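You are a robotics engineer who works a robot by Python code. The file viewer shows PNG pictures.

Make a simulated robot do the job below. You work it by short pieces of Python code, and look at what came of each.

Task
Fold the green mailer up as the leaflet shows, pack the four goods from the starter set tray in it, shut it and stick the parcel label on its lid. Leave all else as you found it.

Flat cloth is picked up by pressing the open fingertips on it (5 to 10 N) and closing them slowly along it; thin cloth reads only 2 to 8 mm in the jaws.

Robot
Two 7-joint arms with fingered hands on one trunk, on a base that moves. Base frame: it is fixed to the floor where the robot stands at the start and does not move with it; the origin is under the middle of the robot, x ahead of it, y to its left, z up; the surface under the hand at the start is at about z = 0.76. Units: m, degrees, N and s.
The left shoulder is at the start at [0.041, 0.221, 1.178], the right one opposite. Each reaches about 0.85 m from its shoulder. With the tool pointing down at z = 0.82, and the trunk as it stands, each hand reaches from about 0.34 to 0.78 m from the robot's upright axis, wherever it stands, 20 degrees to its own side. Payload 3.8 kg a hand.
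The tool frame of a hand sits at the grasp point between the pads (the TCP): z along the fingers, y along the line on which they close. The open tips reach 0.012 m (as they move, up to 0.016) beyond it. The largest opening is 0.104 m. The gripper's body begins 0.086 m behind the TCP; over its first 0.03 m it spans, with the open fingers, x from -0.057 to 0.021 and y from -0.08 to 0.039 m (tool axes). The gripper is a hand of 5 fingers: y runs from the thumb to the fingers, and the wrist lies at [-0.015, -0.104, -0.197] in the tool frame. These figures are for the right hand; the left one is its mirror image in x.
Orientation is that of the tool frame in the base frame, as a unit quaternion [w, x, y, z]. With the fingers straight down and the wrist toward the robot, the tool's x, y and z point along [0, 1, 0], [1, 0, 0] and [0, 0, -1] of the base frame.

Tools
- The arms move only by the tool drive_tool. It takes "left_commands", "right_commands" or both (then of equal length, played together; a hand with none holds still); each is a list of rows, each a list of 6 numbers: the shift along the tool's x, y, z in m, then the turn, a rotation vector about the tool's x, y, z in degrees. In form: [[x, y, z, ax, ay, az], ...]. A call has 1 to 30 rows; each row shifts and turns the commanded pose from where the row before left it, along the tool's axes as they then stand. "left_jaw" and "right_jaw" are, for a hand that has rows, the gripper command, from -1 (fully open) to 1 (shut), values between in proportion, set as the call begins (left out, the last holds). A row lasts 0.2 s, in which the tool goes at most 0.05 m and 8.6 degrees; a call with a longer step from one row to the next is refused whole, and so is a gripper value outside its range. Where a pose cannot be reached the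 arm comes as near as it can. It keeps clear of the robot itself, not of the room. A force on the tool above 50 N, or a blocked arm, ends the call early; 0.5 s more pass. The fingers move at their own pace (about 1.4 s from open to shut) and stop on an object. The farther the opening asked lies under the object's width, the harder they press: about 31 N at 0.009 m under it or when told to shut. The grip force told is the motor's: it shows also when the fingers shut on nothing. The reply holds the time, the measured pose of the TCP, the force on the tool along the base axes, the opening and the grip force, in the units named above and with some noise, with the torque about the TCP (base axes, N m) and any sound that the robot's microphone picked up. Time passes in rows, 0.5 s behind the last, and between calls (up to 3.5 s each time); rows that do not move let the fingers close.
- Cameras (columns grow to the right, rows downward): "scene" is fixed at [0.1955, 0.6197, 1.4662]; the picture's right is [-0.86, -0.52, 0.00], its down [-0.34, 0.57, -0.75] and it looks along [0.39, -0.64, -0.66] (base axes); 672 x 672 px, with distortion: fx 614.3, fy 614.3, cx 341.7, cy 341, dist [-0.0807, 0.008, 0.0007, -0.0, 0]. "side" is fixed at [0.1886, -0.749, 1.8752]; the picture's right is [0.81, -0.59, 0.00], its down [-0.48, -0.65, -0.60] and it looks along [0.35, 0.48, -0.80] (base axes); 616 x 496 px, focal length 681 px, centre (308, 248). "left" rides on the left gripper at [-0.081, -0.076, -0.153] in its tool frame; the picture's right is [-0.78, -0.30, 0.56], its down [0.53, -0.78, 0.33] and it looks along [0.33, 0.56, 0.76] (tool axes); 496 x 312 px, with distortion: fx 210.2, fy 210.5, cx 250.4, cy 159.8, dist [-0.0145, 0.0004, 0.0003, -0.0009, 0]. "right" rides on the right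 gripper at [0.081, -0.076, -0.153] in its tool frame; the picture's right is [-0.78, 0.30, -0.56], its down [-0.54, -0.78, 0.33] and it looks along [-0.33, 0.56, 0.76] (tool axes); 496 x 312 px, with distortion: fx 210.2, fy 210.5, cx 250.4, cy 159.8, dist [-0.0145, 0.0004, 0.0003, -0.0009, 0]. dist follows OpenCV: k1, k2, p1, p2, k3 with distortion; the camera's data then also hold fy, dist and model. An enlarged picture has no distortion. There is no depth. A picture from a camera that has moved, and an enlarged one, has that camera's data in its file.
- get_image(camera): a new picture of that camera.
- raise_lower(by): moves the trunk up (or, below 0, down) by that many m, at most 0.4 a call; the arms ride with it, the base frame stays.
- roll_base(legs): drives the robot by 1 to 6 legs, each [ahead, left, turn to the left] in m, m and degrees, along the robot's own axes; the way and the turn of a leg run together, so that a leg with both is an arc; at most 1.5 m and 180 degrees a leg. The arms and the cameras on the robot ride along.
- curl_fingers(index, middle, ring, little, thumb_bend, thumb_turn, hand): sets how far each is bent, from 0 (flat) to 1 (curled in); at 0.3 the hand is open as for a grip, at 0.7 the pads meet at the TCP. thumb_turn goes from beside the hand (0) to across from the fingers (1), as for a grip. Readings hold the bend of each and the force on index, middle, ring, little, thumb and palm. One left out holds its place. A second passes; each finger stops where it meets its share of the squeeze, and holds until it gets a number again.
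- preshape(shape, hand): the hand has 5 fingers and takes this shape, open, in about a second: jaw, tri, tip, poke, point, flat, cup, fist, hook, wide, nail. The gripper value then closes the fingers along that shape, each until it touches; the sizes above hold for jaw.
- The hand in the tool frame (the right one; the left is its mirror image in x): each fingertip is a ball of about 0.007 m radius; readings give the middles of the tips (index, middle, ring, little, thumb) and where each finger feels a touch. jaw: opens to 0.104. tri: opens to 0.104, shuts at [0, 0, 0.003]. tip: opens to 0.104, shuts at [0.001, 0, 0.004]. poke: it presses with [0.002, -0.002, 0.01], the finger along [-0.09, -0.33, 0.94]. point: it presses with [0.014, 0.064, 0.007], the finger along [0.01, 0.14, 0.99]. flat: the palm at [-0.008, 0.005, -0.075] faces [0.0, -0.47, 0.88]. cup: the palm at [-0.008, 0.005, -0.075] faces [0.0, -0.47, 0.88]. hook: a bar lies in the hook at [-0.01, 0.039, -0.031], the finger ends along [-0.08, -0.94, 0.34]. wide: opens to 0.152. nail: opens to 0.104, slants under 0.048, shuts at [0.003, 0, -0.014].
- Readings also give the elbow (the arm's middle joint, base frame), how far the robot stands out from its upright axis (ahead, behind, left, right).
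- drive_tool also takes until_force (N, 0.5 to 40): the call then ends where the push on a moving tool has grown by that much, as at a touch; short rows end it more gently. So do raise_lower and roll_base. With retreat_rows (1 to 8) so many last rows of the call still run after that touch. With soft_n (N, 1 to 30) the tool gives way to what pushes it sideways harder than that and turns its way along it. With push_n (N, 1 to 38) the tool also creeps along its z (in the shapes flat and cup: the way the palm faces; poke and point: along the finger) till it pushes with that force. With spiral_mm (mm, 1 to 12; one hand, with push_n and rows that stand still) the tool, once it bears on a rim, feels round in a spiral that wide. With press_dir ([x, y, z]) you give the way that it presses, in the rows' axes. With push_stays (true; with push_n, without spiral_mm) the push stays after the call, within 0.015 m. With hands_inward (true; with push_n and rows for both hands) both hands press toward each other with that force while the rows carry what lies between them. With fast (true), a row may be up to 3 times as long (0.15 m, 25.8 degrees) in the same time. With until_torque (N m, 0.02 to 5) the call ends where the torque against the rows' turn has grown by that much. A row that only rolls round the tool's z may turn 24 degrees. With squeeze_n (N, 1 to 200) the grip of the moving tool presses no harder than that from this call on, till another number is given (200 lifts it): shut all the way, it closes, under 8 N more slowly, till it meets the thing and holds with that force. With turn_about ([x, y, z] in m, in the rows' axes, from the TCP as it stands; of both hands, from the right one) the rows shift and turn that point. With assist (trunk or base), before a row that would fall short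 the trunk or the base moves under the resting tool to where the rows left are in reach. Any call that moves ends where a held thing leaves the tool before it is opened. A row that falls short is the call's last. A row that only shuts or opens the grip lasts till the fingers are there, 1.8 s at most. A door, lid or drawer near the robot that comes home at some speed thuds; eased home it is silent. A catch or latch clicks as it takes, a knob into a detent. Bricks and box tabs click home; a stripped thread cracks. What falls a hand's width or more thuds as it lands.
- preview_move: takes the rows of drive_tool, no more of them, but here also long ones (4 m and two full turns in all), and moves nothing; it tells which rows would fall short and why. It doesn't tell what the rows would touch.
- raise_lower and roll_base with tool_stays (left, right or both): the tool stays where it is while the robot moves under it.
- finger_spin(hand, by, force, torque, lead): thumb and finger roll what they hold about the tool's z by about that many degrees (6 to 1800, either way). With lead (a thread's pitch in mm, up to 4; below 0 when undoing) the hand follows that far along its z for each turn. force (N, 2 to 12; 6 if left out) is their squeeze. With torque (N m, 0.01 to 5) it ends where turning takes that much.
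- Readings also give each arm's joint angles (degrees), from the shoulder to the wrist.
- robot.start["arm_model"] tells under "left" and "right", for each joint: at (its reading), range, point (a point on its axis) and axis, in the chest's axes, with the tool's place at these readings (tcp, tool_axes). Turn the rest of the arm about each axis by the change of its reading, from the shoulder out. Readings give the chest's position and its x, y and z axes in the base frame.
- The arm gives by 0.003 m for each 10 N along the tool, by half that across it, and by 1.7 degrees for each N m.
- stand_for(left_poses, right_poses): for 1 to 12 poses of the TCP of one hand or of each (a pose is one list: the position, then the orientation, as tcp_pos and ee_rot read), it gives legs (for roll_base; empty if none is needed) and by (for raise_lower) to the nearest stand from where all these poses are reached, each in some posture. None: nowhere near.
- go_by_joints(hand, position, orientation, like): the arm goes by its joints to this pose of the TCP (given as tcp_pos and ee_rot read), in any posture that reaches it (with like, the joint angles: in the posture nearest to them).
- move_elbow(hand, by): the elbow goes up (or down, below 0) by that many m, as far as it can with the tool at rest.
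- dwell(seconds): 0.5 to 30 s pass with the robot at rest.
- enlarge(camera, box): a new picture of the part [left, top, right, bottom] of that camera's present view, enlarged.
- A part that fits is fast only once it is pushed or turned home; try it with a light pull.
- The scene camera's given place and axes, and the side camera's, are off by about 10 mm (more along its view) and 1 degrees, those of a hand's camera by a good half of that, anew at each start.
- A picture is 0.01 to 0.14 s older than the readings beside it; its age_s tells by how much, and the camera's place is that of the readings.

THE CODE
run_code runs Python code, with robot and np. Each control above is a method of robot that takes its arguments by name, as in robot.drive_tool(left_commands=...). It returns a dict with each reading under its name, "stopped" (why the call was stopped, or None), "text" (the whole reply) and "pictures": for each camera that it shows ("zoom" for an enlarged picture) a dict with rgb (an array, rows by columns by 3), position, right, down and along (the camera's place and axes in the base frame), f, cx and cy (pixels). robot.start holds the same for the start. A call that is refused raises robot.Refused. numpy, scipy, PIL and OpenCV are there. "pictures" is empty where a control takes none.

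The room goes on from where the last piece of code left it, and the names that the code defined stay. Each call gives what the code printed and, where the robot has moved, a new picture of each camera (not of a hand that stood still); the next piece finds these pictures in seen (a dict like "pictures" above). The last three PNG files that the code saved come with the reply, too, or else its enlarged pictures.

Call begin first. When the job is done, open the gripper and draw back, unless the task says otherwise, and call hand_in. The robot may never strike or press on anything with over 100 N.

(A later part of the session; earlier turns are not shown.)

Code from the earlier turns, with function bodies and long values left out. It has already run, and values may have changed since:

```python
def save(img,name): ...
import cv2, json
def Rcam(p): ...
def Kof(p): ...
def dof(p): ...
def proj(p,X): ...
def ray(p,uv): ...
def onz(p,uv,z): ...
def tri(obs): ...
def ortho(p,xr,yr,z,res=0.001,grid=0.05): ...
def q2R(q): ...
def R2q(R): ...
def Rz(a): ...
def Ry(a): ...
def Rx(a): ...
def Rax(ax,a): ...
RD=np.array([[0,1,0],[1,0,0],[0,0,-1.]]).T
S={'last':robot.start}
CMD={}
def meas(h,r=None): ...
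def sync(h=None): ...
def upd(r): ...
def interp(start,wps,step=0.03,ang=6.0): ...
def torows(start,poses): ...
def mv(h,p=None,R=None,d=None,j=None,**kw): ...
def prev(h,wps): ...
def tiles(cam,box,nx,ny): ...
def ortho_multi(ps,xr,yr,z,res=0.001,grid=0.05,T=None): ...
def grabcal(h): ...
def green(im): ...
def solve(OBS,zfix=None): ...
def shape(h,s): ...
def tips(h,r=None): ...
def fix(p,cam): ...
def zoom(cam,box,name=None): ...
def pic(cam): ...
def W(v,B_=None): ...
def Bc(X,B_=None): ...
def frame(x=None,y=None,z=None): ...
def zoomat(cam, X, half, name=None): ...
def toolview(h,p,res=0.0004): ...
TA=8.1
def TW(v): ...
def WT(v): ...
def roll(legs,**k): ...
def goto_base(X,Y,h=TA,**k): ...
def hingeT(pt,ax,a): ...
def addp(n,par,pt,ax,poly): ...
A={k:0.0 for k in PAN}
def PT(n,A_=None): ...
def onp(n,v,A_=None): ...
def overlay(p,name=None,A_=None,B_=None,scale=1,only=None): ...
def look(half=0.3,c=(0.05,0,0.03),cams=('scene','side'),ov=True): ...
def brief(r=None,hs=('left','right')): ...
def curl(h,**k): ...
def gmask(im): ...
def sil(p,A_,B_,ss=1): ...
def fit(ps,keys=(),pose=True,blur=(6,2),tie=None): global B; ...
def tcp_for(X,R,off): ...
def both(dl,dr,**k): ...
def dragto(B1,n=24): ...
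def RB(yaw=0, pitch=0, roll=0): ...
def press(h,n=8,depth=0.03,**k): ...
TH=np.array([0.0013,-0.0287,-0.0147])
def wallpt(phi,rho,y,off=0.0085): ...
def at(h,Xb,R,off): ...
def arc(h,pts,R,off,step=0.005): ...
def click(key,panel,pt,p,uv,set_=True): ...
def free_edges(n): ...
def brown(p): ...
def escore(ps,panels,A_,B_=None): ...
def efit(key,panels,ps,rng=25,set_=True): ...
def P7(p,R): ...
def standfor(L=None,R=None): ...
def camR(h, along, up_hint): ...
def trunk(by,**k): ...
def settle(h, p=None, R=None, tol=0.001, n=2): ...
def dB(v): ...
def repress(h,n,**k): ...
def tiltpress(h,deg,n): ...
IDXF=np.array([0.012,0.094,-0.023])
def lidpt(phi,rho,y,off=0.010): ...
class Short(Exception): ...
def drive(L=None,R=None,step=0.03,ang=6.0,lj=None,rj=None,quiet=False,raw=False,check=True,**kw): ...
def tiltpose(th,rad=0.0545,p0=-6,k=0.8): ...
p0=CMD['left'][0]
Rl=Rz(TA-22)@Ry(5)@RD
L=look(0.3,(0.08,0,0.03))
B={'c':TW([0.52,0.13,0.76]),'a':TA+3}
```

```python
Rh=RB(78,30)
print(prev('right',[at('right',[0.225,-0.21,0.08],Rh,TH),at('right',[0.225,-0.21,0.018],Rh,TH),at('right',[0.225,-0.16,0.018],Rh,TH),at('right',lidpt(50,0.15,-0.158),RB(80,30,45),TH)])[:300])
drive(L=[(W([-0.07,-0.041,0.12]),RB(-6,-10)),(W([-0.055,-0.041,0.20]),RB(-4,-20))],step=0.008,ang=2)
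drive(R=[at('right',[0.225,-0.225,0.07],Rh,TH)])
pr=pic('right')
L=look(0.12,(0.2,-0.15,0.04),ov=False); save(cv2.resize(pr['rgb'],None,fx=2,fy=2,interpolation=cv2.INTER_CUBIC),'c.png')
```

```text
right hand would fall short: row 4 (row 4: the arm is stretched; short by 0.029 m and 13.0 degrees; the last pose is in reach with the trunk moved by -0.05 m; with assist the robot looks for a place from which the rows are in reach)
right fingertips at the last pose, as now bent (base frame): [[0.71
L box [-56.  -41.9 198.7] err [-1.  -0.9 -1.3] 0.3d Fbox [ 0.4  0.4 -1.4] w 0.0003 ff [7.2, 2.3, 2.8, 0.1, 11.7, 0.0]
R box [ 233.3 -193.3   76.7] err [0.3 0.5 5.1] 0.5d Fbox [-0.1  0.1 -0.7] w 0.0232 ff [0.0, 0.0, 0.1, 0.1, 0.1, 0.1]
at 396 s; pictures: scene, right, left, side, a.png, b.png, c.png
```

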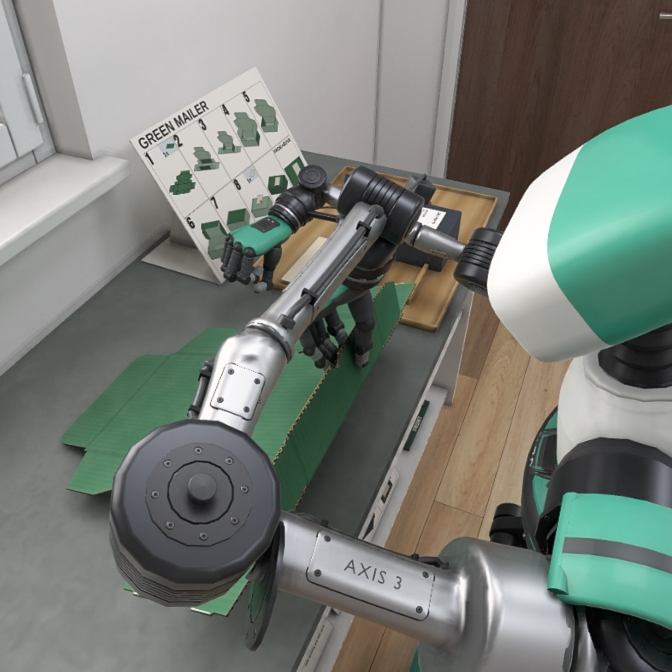

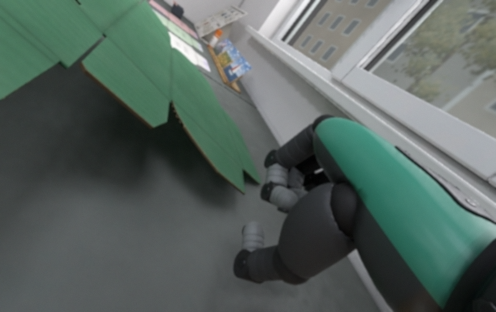

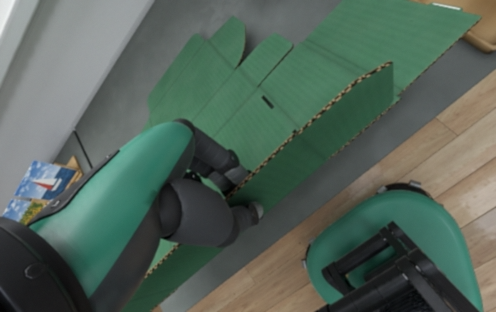

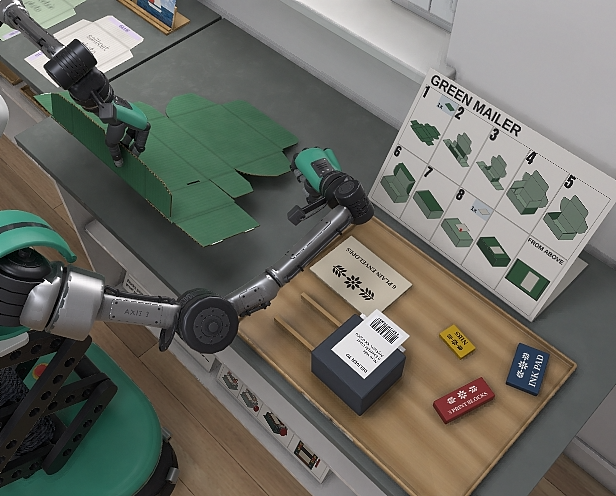

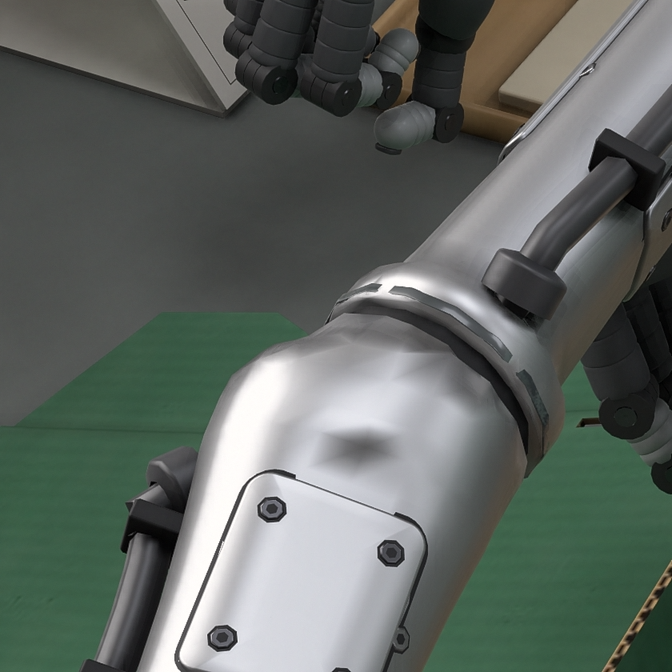

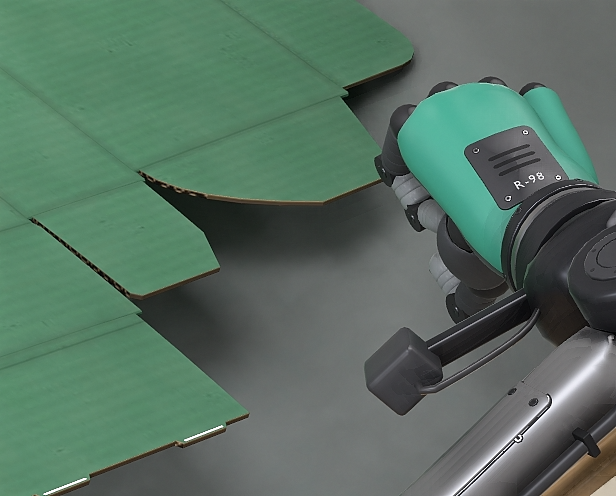

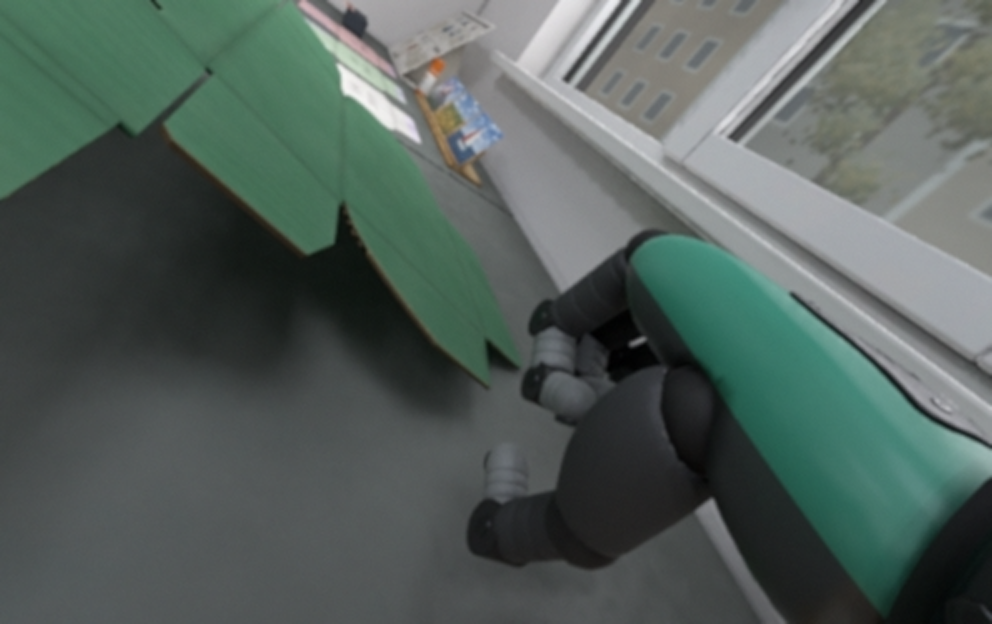

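```python
for obs in ([(L['side'],(325,202)),(L['scene'],(277,313)),(pr,(217,172))],[(L['scene'],(163,313)),(pr,(244,193))]):
    X,e=tri(obs); print(Bc(X),np.round(e,4))
print(S['last']['right_elbow'],S['last']['right_joint angles'],Bc(tips('right'))[4])
```

```text
[ 0.2175 -0.1388  0.0514] [0.0008 0.0006 0.0014]
[ 0.2667 -0.1326  0.0348] [0.0005 0.0005]
[0.4009, -0.1946, 0.9049] [64.8, 38.1, -23.1, 60.5, 106.7, -80.3, -71.6] [ 0.2256 -0.2246  0.0762]
at 396 s; pictures: none, as the robot has not moved
```

```python
Rh=RB(80,38)
drive(R=[at('right',[0.236,-0.19,0.05],Rh,TH),at('right',[0.236,-0.18,0.027],Rh,TH)],step=0.01)
t=Bc(tips('right'))[4]; print(t)
mv('right',d=dB(np.array([0.236,-0.18,0.0315])-t),step=0.004,quiet=True)
mv('right',d=dB([0,0.055,0]),step=0.005); print(Bc(tips('right'))[4],S['last']['right_elbow'])
zoom('right',[150,120,350,290],'a.png')
mv('right',d=dB([0,0,0.008]),step=0.003); print(S['last'].get('right_touch'))
zoom('right',[150,120,350,290],'b.png');
```

```text
R box [ 243.4 -147.3   37.4] err [0.6 1.8 4.3] 0.4d Fbox [-0.2  0.5  0.2] w 0.0232 ff [0.1, 0.0, 0.0, 0.0, 0.0, 0.0]
[ 0.237  -0.1784  0.0324]
R box [241.9 -94.1  37. ] err [0.  1.5 4.8] 0.4d Fbox [-0.2 -0.5 -0.1] w 0.0232 ff [0.0, 0.1, 0.1, 0.1, 0.1, 0.0]
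[ 0.2355 -0.1253  0.0321] [0.4079, -0.1366, 0.8776]
R box [242.4 -95.4  43.8] err [0.5 0.3 3.6] 0.3d Fbox [ 0.6  0.1 -0.5] w 0.0233 ff [0.1, 0.0, 0.0, 0.1, 0.3, 0.0]
None
at 402 s; pictures: scene, right, side, a.png, b.png
```

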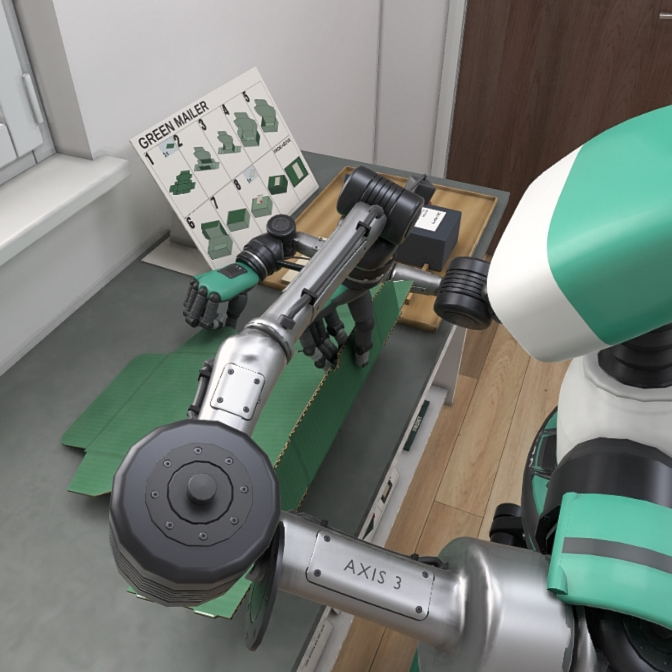

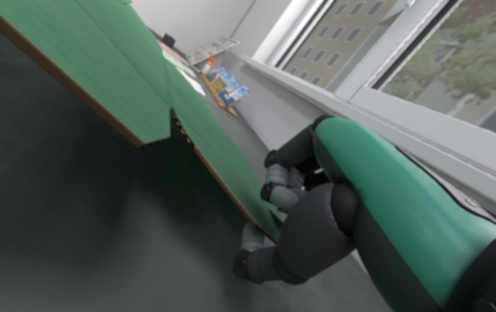

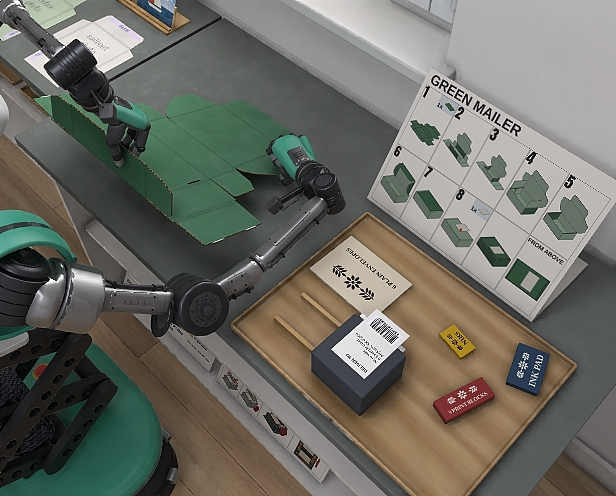

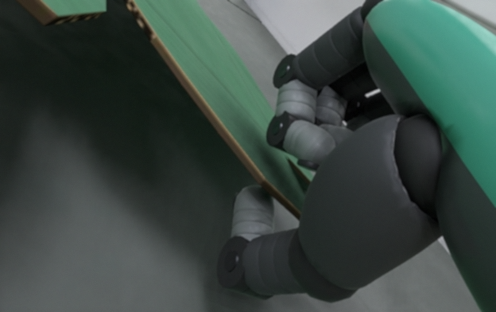

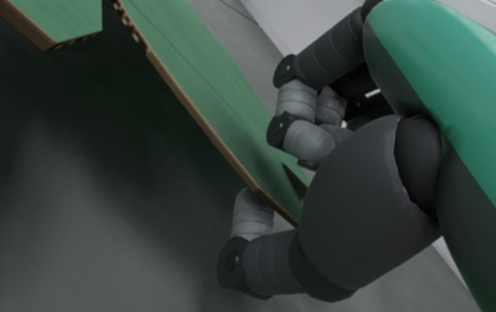

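```python
mv('right',d=dB([0,0.003,0.002]),step=0.003,quiet=True)
drive(L=[(W([-0.072,-0.041,0.12]),RB(-4,-8))],step=0.008,ang=2); print(S['last']['right_finger forces'],S['last'].get('right_touch'))
zoom('right',[150,120,350,290],'a.png')
drive(L=[(W([-0.083,-0.041,0.062]),RB(-4,3))],step=0.006,ang=2)
r=mv('left',d=[0,0,-0.016],step=0.002,until_force=2); print(S['last']['right_finger forces'],S['last'].get('right_touch'))
zoom('right',[150,120,350,290],'b.png');
```

```text
L box [-71.4 -42.4 119.7] err [ 0.6 -1.4 -0.3] 0.1d Fbox [-0.2 -0.9  0.1] w 0.0003 ff [8.1, 1.7, 1.2, 0.0, 11.2, 0.0]
[0.1, 0.1, 0.0, 0.0, 0.4, 0.1] [None, None, None, None, [0.0007, -0.0231, -0.0194]]
L box [-83.4 -42.3  61.8] err [-0.4 -1.3 -0.2] 0.3d Fbox [0.7 0.9 0.3] w 0.0003 ff [6.4, 3.2, 1.4, 0.1, 10.7, 0.1]
L box [-84.5 -41.7  45.4] err [-1.5 -0.8 -0.6] 0.2d Fbox [-0.1 -0.6  0.3] w 0.0003 ff [5.8, 4.4, 0.8, 0.1, 10.8, 0.0]
[0.1, 0.0, 0.0, 0.1, 0.7, 0.0] [None, None, None, None, [0.0016, -0.0233, -0.0202]]
at 410 s; pictures: scene, right, left, side, a.png, b.png
```

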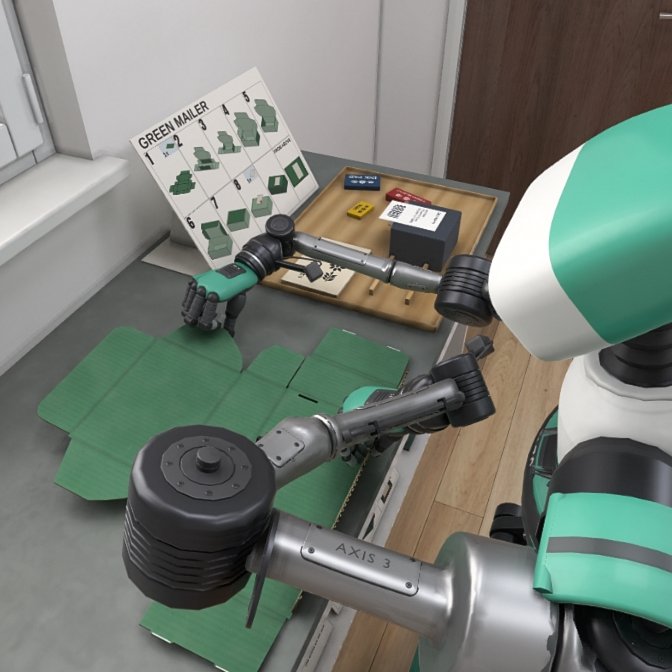

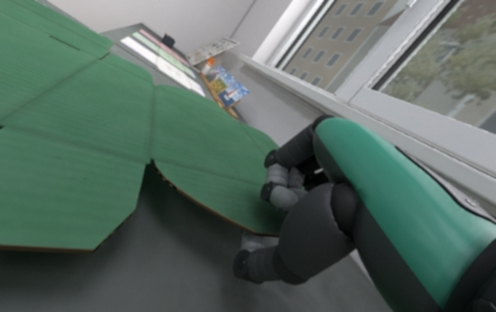

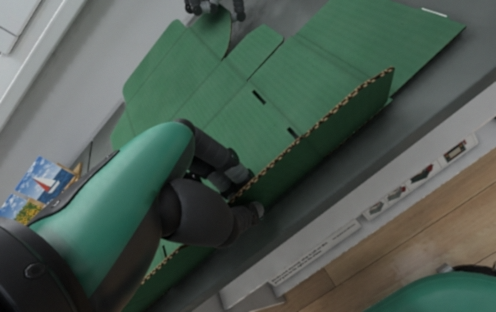

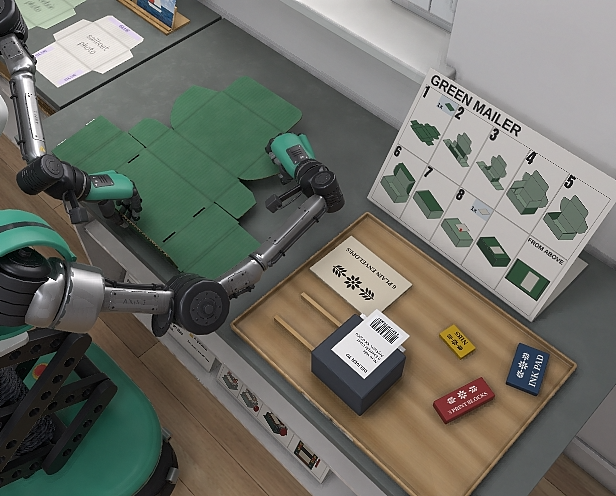

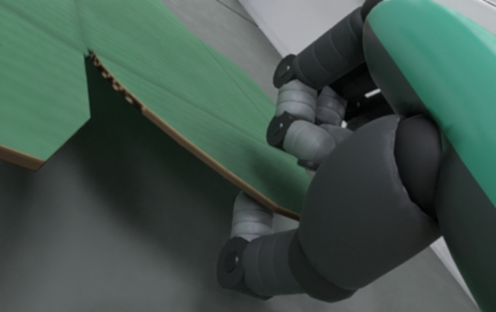

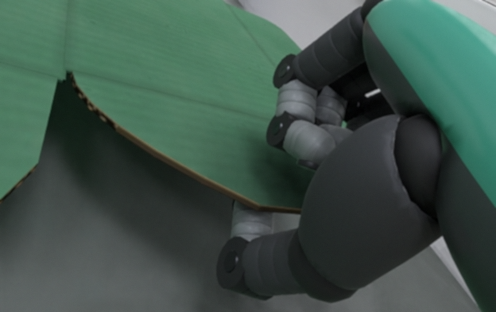

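```python
r=mv('left',d=[0,0,-0.012],step=0.0015,until_force=2); print(S['last']['right_finger forces'],S['last'].get('right_touch'))
mv('left',j=0.35,quiet=True); upd(robot.dwell(seconds=0.5))
mv('left',d=[0,0,0.075],step=0.015)
print(S['last']['right_finger forces'],S['last'].get('right_touch'))
shape('left','tip')
drive(L=[(W([-0.03,0.0,0.13]),RB(-45,0)),(W([0.0,0.02,0.11]),RB(-84,-1))],lj=-1)
print(S['last']['right_finger forces'],S['last'].get('right_touch'),S['last']['left_elbow'])
zoom('right',[150,120,350,290],'c.png')
L=look(0.28,(0.08,0,0.03));
```

```text
L box [-84.6 -42.3  41.1] err [0. 0. 0.] 0.0d Fbox [0.  0.1 0.2] w 0.0001 ff [5.5, 4.3, 1.6, 0.0, 11.4, 0.0]
  >> stopped in row 5 (left hand): the force on the tool changed by as much as was asked; the commanded pose now lies on the row's line, as far along as the tool got
[0.0, 0.0, 0.0, 0.1, 0.6, 0.0] [None, None, None, None, [0.0025, -0.0243, -0.0206]]
L box [-83.9 -41.4 114.2] err [ 0.7  1.  -1.9] 0.3d Fbox [ 0.5 -0.2  0.2] w 0.0324 ff [0.1, 0.1, 0.1, 0.0, 0.1, 0.0]
[0.2, 0.0, 0.0, 0.0, 0.5, 0.1] [None, None, None, None, [0.0027, -0.0236, -0.02]]
left tip bend [0.32, 0.91, 0.93, 0.93, 0.35, 0.98] tips [[-0.0005, 0.0579, 0.0015], [0.0093, -0.0037, -0.0437], [0.0249, -0.0084, -0.0521], [0.0371, -0.0086, -0.0573], [-0.0002, -0.0587, 0.0011]]
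L box [  1.4  18.9 108.4] err [ 1.4 -1.1 -1.6] 0.2d Fbox [ 0.2  0.6 -0.5] w 0.0902 ff [0.0, 0.1, 0.0, 0.1, 0.1, 0.0]
[0.0, 0.0, 0.1, 0.0, 0.6, 0.0] [None, None, None, None, [0.002, -0.0234, -0.0197]] [0.327, 0.5949, 1.0616]
at 422 s; pictures: scene, left, side, c.png, a.png, b.png
```

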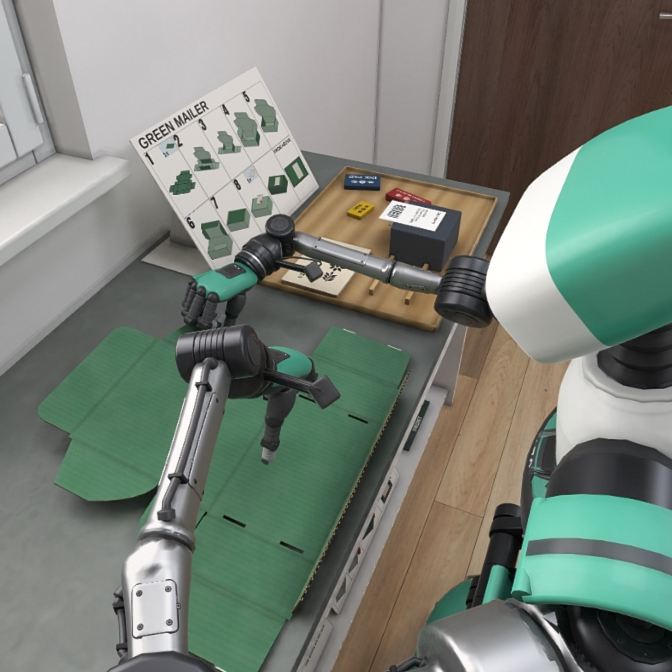

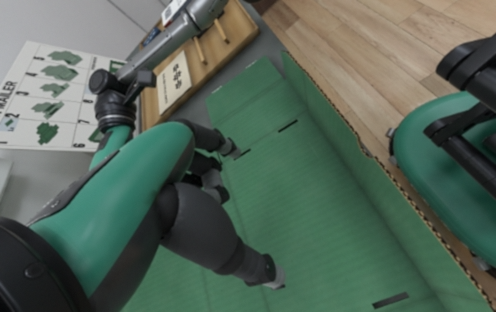

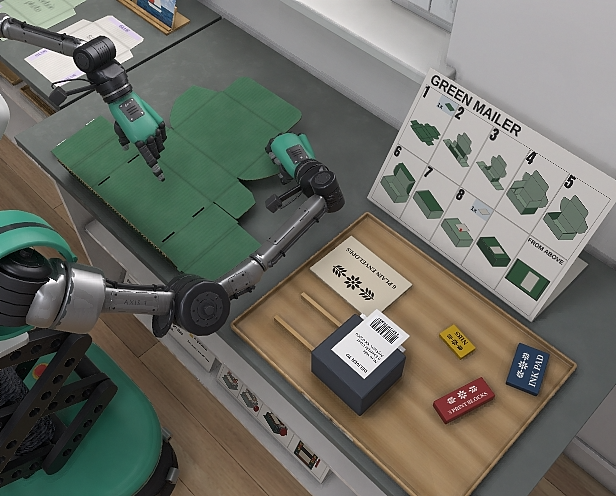

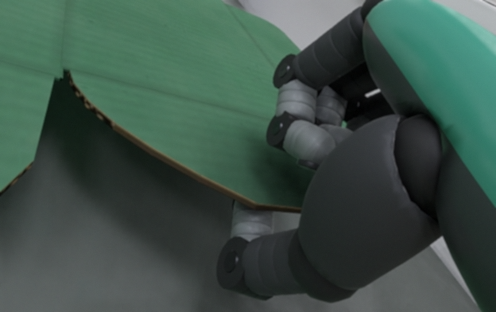

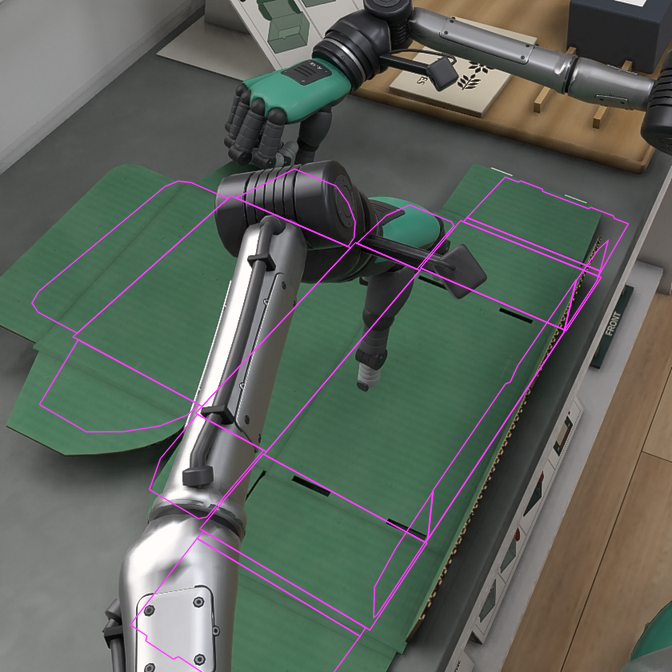

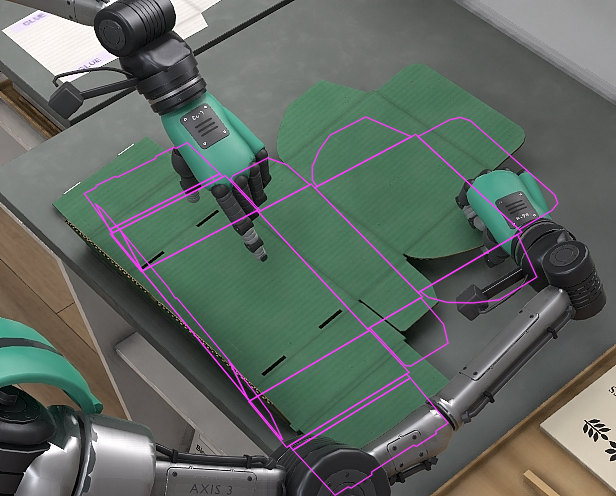

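```python
mv('left',W([0.0,0.0,0.032]),RB(-82,-0.7),step=0.015,quiet=True)
mv('left',W([0.0,0.0,0.012]),step=0.002)
repress('left',16)
print(S['last']['right_finger forces'],S['last'].get('right_touch'))
zoom('right',[150,120,350,290],'c.png')
B={'c':W([0,0.012,0]),'a':B['a']+7}; A.update(K=15,lid=3,F=78,DR=5)
L=look(0.28,(0.08,0,0.03)); fit(list(L.values()),['K','lid','F'],blur=(6,2,1)); overlay(L['scene'],'a.png'); overlay(L['side'],'b.png');
```

```text
L box [ 1.2  0.6 12.9] err [1.2 0.6 0.9] 0.3d Fbox [ 0.4 -2.5  4. ] w 0.0897 ff [4.3, 0.0, 0.0, 0.0, 0.1, 0.0]
L box [ 1.7 -0.7 12.3] err [0. 0. 0.] 0.0d Fbox [-2.   1.1 16.4] w 0.0897 ff [15.8, 0.1, 0.0, 0.1, 0.2, 0.1]
[0.0, 0.1, 0.1, 0.1, 1.6, 0.0] [None, None, None, None, [0.0033, -0.0234, -0.0187]]
B [0.5227 0.1391 0.76  ] 8.68 {'K': np.float64(12.4), 'lid': np.float64(2.5), 'F': np.float64(80.8)}
at 432 s; pictures: scene, left, side, c.png, a.png, b.png
```

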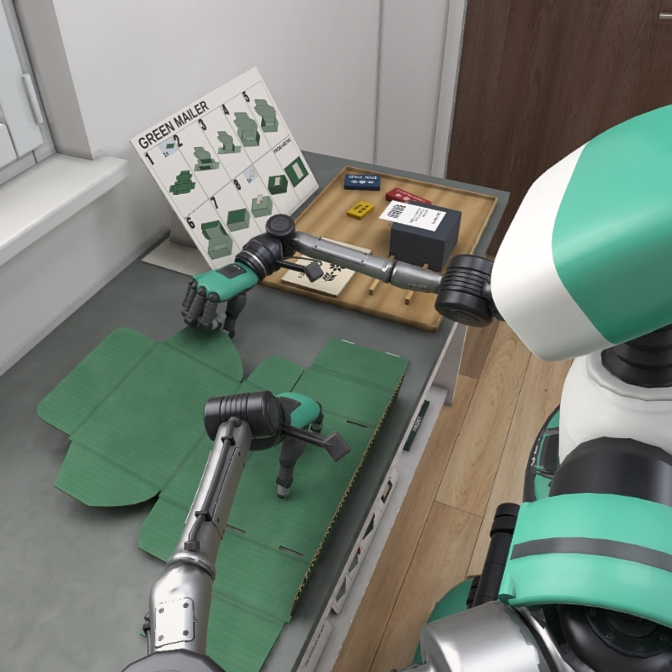

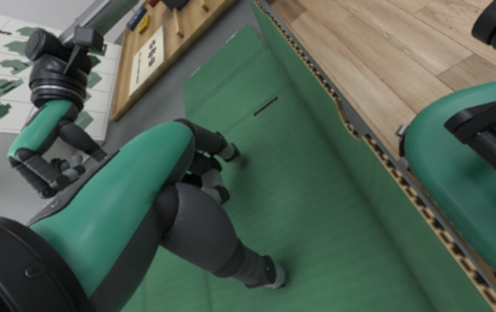

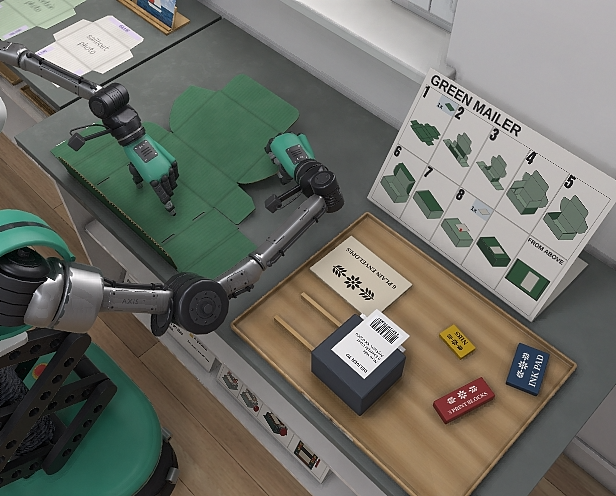

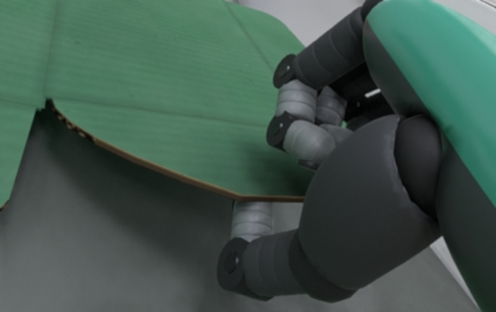

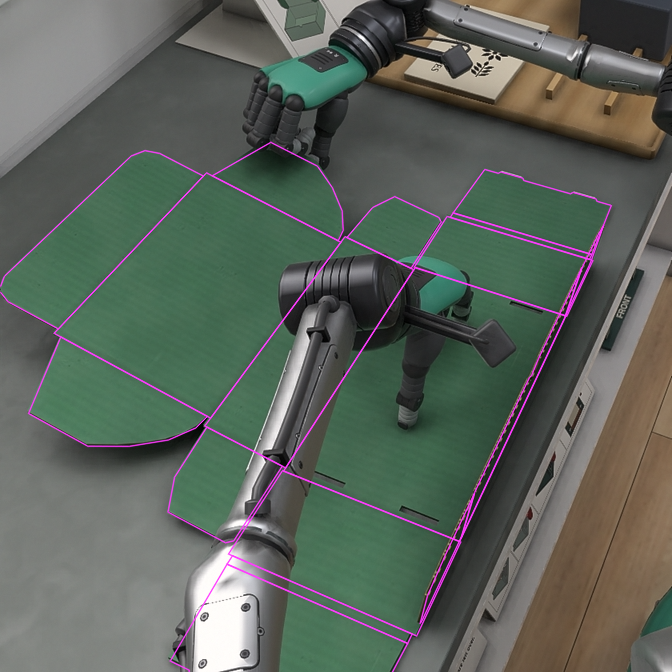

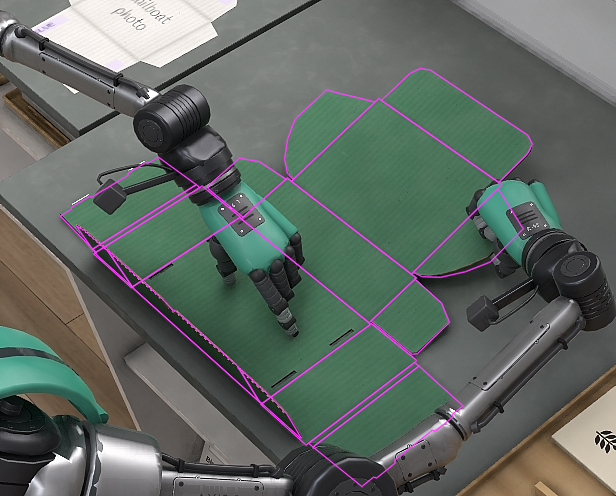

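```python
tiltpress('left',1.3,17)
t0=Bc(tips('right'))[4]; print(t0)
pc0,Rc0=CMD['right']; tc0=Bc(pc0+Rc0@TH)
def hookpose(th,dy,k=0.8):
    h=np.array([0.0765,0,0.0015]); X=h+Rax([0,-1,0],th)@(tc0-h)+[0,dy,0]
    return at('right',X,Rax(dB([0,-1,0]),th*k)@Rc0,TH)
print(prev('right',[hookpose(t,0.008) for t in range(10,130,10)])[:300])
for th,dy in ((6,0.004),(14,0.007),(24,0.009)):
    r=drive(R=[hookpose(th,dy)],step=0.005,ang=2); print(r.get('right_touch'),r['left_finger forces'],r['right_elbow'])
zoom('right',[150,120,350,290],'c.png')
A.update(K=33,lid=8,DR=15)
L=look(0.28,(0.08,0,0.06)); fit(list(L.values()),['K','lid','DR'],blur=(6,2,1)); overlay(L['scene'],'a.png'); overlay(L['side'],'b.png');
```

```text
L box [  7.5 -16.5  11.8] err [0. 0. 0.] 0.0d Fbox [-1.5  2.  17.3] w 0.087 ff [12.2, 0.1, 0.0, 0.1, 4.7, 0.0]
[ 0.2228 -0.168   0.0403]
every row is in reach
right fingertips at the last pose, as now bent (base frame): [[0.46, 0.037, 0.867], [0.455, 0.04, 0.883], [0.451, 0.027, 0.895], [0.448, 0.019, 0.905], [0.496, 0.049, 0.877]]
R box [ 228.4 -133.3   64. ] err [-1.1  1.3  5.8] 0.4d Fbox [ 0.4 -0.4 -1.7] w 0.0239 ff [0.1, 0.0, 0.1, 0.1, 2.4, 0.1]
[None, None, None, None, [0.0033, -0.0243, -0.0181]] [11.7, 0.0, 0.0, 0.0, 5.3, 0.1] [0.3996, -0.1508, 0.8751]
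R box [ 219.7 -130.5   83.7] err [-0.6  1.1  5. ] 0.6d Fbox [ 0.5 -1.  -2.3] w 0.0242 ff [0.1, 0.0, 0.0, 0.1, 2.1, 0.0]
[None, None, None, None, [0.0029, -0.0242, -0.0168]] [11.3, 0.0, 0.0, 0.0, 5.8, 0.1] [0.3881, -0.1607, 0.8668]
R box [ 204.1 -128.9  106.6] err [-0.9  0.7  4.4] 0.4d Fbox [ 0.7 -0.  -2.2] w 0.0243 ff [0.0, 0.1, 0.1, 0.0, 1.9, 0.1]
[None, None, None, None, [0.0027, -0.0234, -0.0172]] [11.4, 0.1, 0.0, 0.1, 5.9, 0.0] [0.3709, -0.1771, 0.8546]
B [0.523  0.1386 0.76  ] 8.68 {'K': np.float64(25.7), 'lid': np.float64(5.9), 'DR': np.float64(38.4)}
at 443 s; pictures: scene, right, side, c.png, a.png, b.png
```

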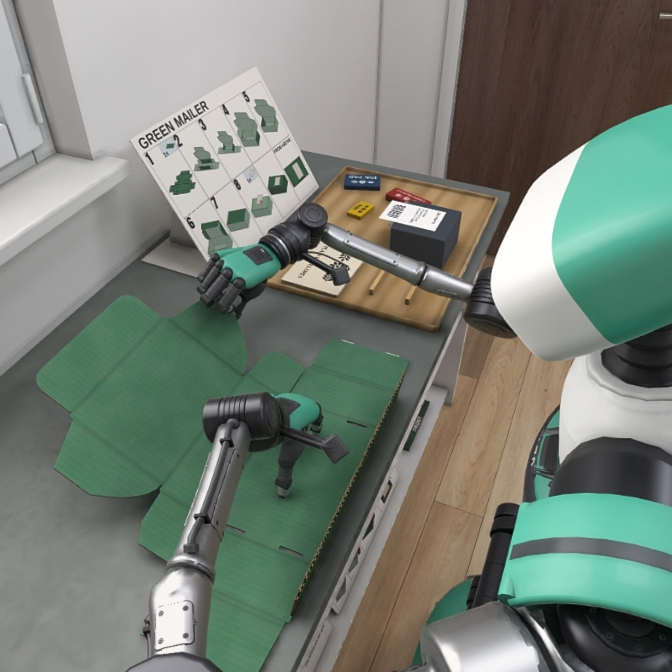

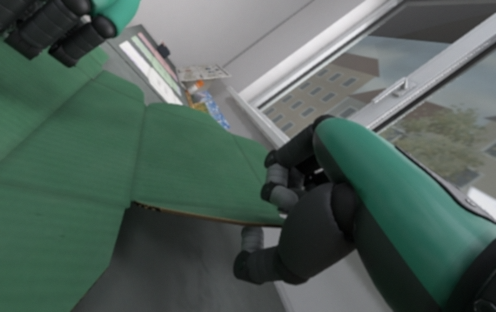

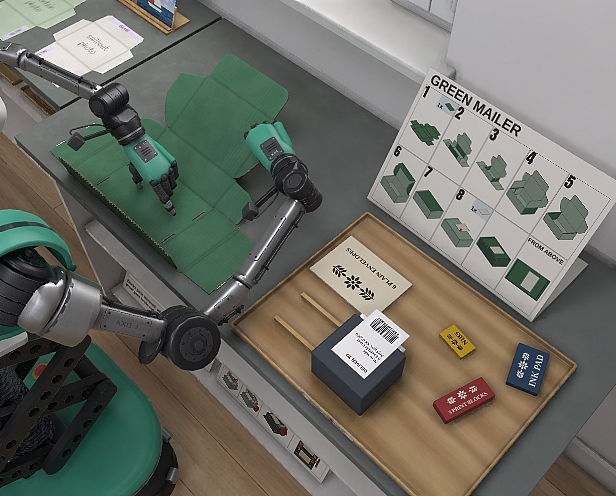

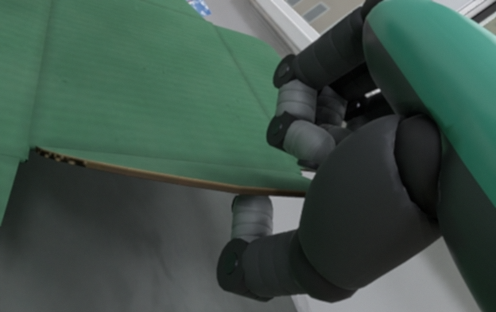

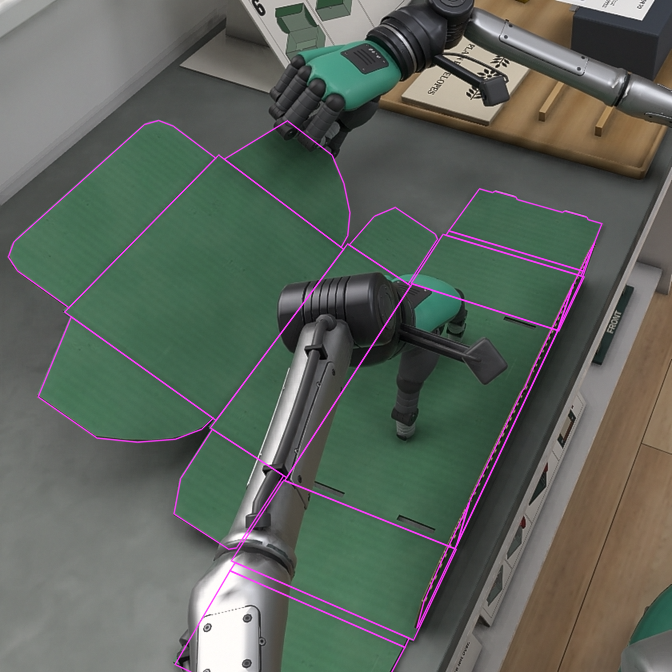

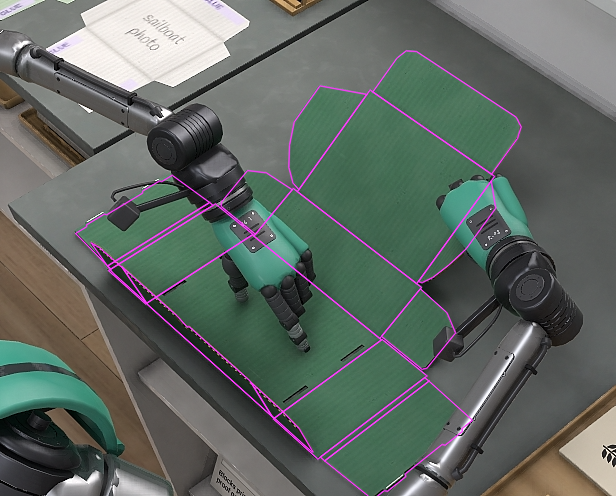

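```python
def topanel(n,Xb):
    M=np.linalg.inv(PT(n)); return np.asarray(Xb)@M[:3,:3].T+M[:3,3]
print(topanel('DR',Bc(tips('right'))[4]))
mv('right',d=dB([0.007,0.003,0.004]),step=0.003)
mv('left',d=[0,0,0.05],step=0.004); print(S['last']['right_finger forces'],S['last'].get('right_touch'))
mv('left',d=dB([-0.02,0.05,0.09]),step=0.015)
zoom('right',[150,120,350,290],'c.png')
L=look(0.28,(0.08,0,0.06),ov=False)
```

```text
[ 0.2291 -0.1646 -0.0095]
R box [ 211.1 -125.5  111.7] err [-0.5  0.6  5.5] 0.4d Fbox [ 0.4 -0.7 -1.6] w 0.0242 ff [0.0, 0.0, 0.1, 0.1, 1.8, 0.1]
L box [  6.7 -17.   54. ] err [-0.4 -1.1 -7.8] 0.9d Fbox [-0.5 -0.2  0.2] w 0.0985 ff [0.0, 0.0, 0.0, 0.1, 0.0, 0.1]
[0.1, 0.0, 0.0, 0.1, 0.5, 0.0] [None, None, None, None, [0.0019, -0.0216, -0.0173]]
L box [-13.1  31.  143. ] err [ 0.1 -3.  -8.8] 0.7d Fbox [ 0.  -0.5  0.5] w 0.0985 ff [0.1, 0.1, 0.0, 0.0, 0.1, 0.1]
at 451 s; pictures: scene, right, left, side, c.png, a.png, b.png
```

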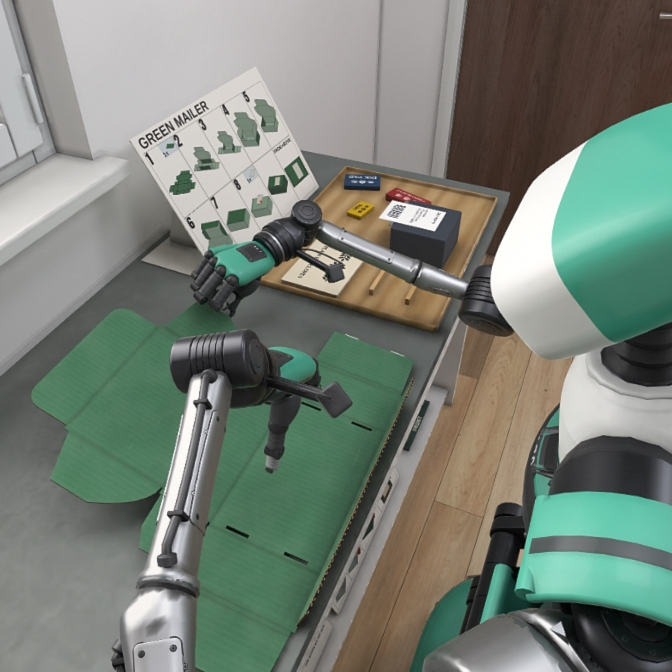

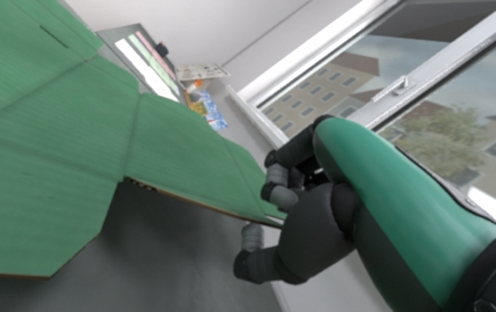

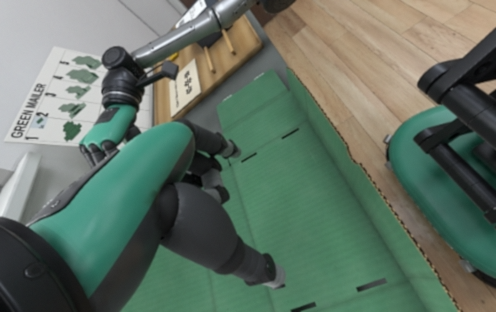

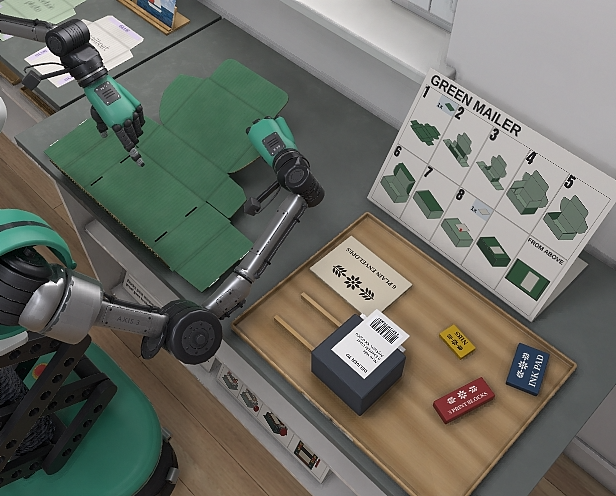

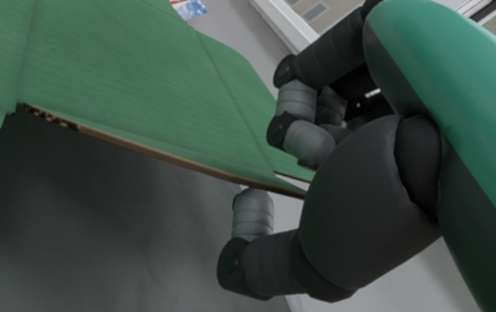

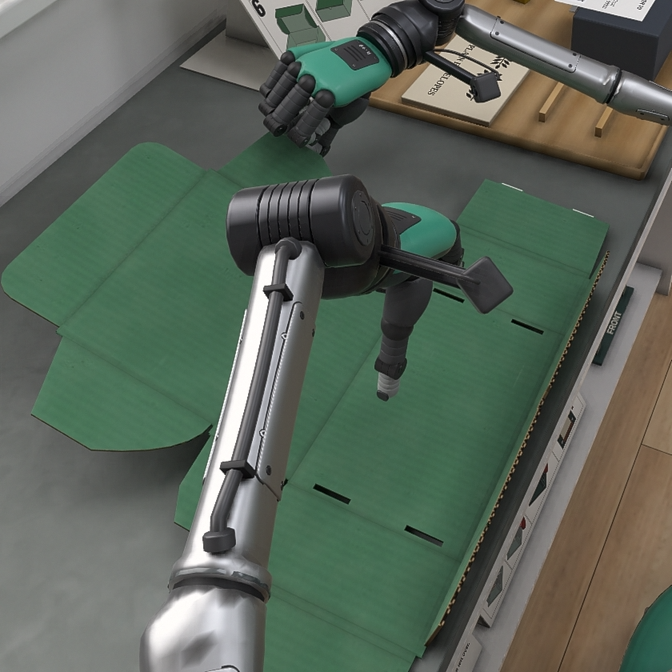

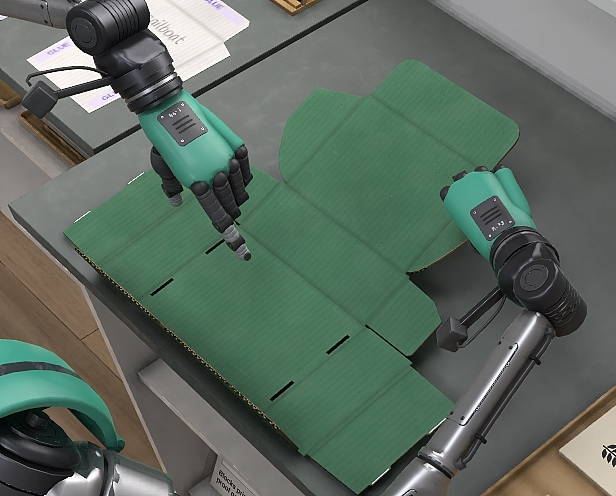

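```python
for obs in ([(L['side'],(317,88)),(L['scene'],(32,414))],[(L['side'],(280,120)),(L['scene'],(95,450))],[(L['side'],(283,182)),(L['scene'],(211,427))]):
    X,e=tri(obs); print(Bc(X),np.round(e,4))
pc,Rc=CMD['right']; off=np.array([0.0019,-0.0216,-0.0173]); Xc=pc+Rc@off
Rn=Rc@Rx(-12)
print(Bc(W([0,0,0])+Rc[:,1]),Bc(W([0,0,0])+Rn[:,1]))
r=drive(R=[(tcp_for(Xc,Rn,off),Rn)],ang=3); print(r.get('right_touch'),r['right_elbow'])
IDXL=IDXF*[-1,1,1]
for yaw in (-70,-80):
    Rl=RB(yaw,24)
    print(prev('left',[at('left',[0.12,0.24,0.17],Rl,IDXL),at('left',[0.2,0.22,0.07],Rl,IDXL),at('left',[0.2,0.08,0.07],Rl,IDXL)]+[at('left',lidpt(f,0.145,0.08),RB(-88,26),IDXL) for f in (50,70,90,110,130)])[:250])
```

```text
[0.2464 0.1823 0.0858] [0.0002 0.0002]
[0.1883 0.1839 0.0721] [0.0016 0.0016]
[0.1357 0.1199 0.0462] [0.0006 0.0006]
[0.0152 0.7536 0.6572] [-0.0744  0.6147  0.7852]
R box [ 210.8 -126.   117.5] err [1.2 0.9 5.9] 0.4d Fbox [ 0.7 -0.  -0.7] w 0.0233 ff [0.0, 0.0, 0.0, 0.0, 0.4, 0.0]
[None, None, None, None, [0.002, -0.022, -0.0159]] [0.3728, -0.1449, 0.8459]
every row is in reach
left fingertips at the last pose, as now bent (base frame): [[0.484, 0.311, 0.834], [0.479, 0.388, 0.852], [0.493, 0.397, 0.858], [0.503, 0.403, 0.864], [0.464, 0.415, 0.784]]
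every row is in reach
left fingertips at the last pose, as now bent (base frame): [[0.484, 0.311, 0.834], [0.479, 0.388, 0.852], [0.493, 0.397, 0.858], [0.503, 0.403, 0.864], [0.464, 0.415, 0.784]]
at 452 s; pictures: scene, right, side
```

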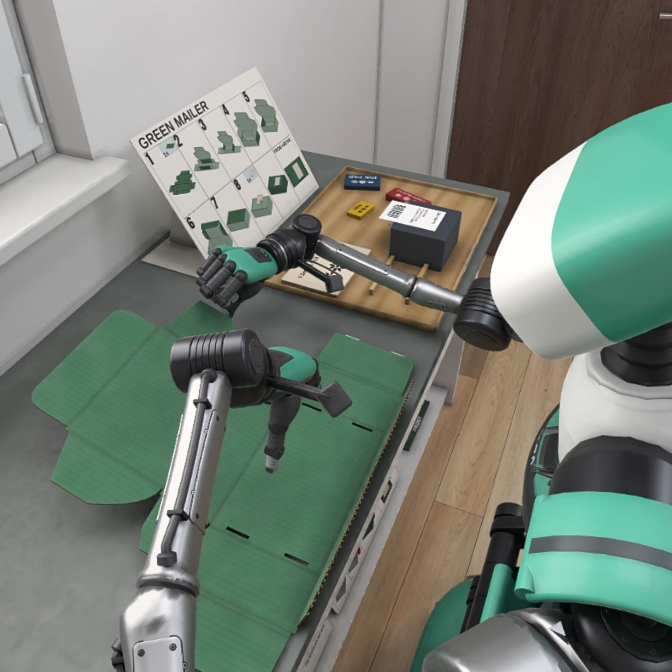

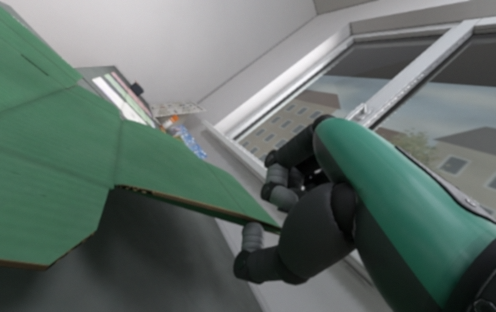

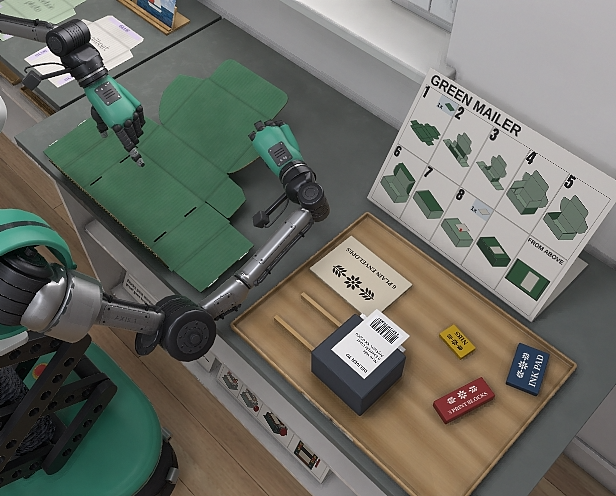

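```python
mv('left',d=dB([0,0.14,0.04]),step=0.04,quiet=True)
shape('left','flat')
Rl=RB(-80,33)
r=drive(L=[at('left',[0.20,0.23,0.15],Rl,IDXL),at('left',[0.235,0.215,0.056],Rl,IDXL)],step=0.035,ang=7); print(r['left_elbow'],Bc(tips('left')),r['right_finger forces'])
```

```text
left flat bend [0.01, 0.02, 0.04, 0.12, 0.34, 0.1] tips [[-0.0111, 0.0923, -0.0207], [0.0109, 0.1037, -0.017], [0.0332, 0.0936, -0.0169], [0.0551, 0.069, -0.0301], [-0.0474, 0.0526, -0.0454]]
Traceback (most recent call last):
  File "code72", line 5, in <module>
    r=drive(L=[at('left',[0.20,0.23,0.15],Rl,IDXL),at('left',[0.235,0.215,0.056],Rl,IDXL)],step=0.035,ang=7); print(r['left_elbow'],Bc(tips('left')),r['right_finger forces'])
  File "code45", line 16, in drive
    if 'fall short' in t: raise Short(t.split('fingertips')[0][:500])
                          ^^^^^^^^^^^^^^^^^^^^^^^^^^^^^^^^^^^^^^^^^^^
Short: left hand would fall short: row 10, 11 (row 10: the arm is stretched; short by 0.01 m and 0.0 degrees; the last pose is in reach with the trunk moved by -0.1 m; with assist the robot looks for a place from which the rows are in reach)
left
at 455 s; pictures: scene, left, side
```

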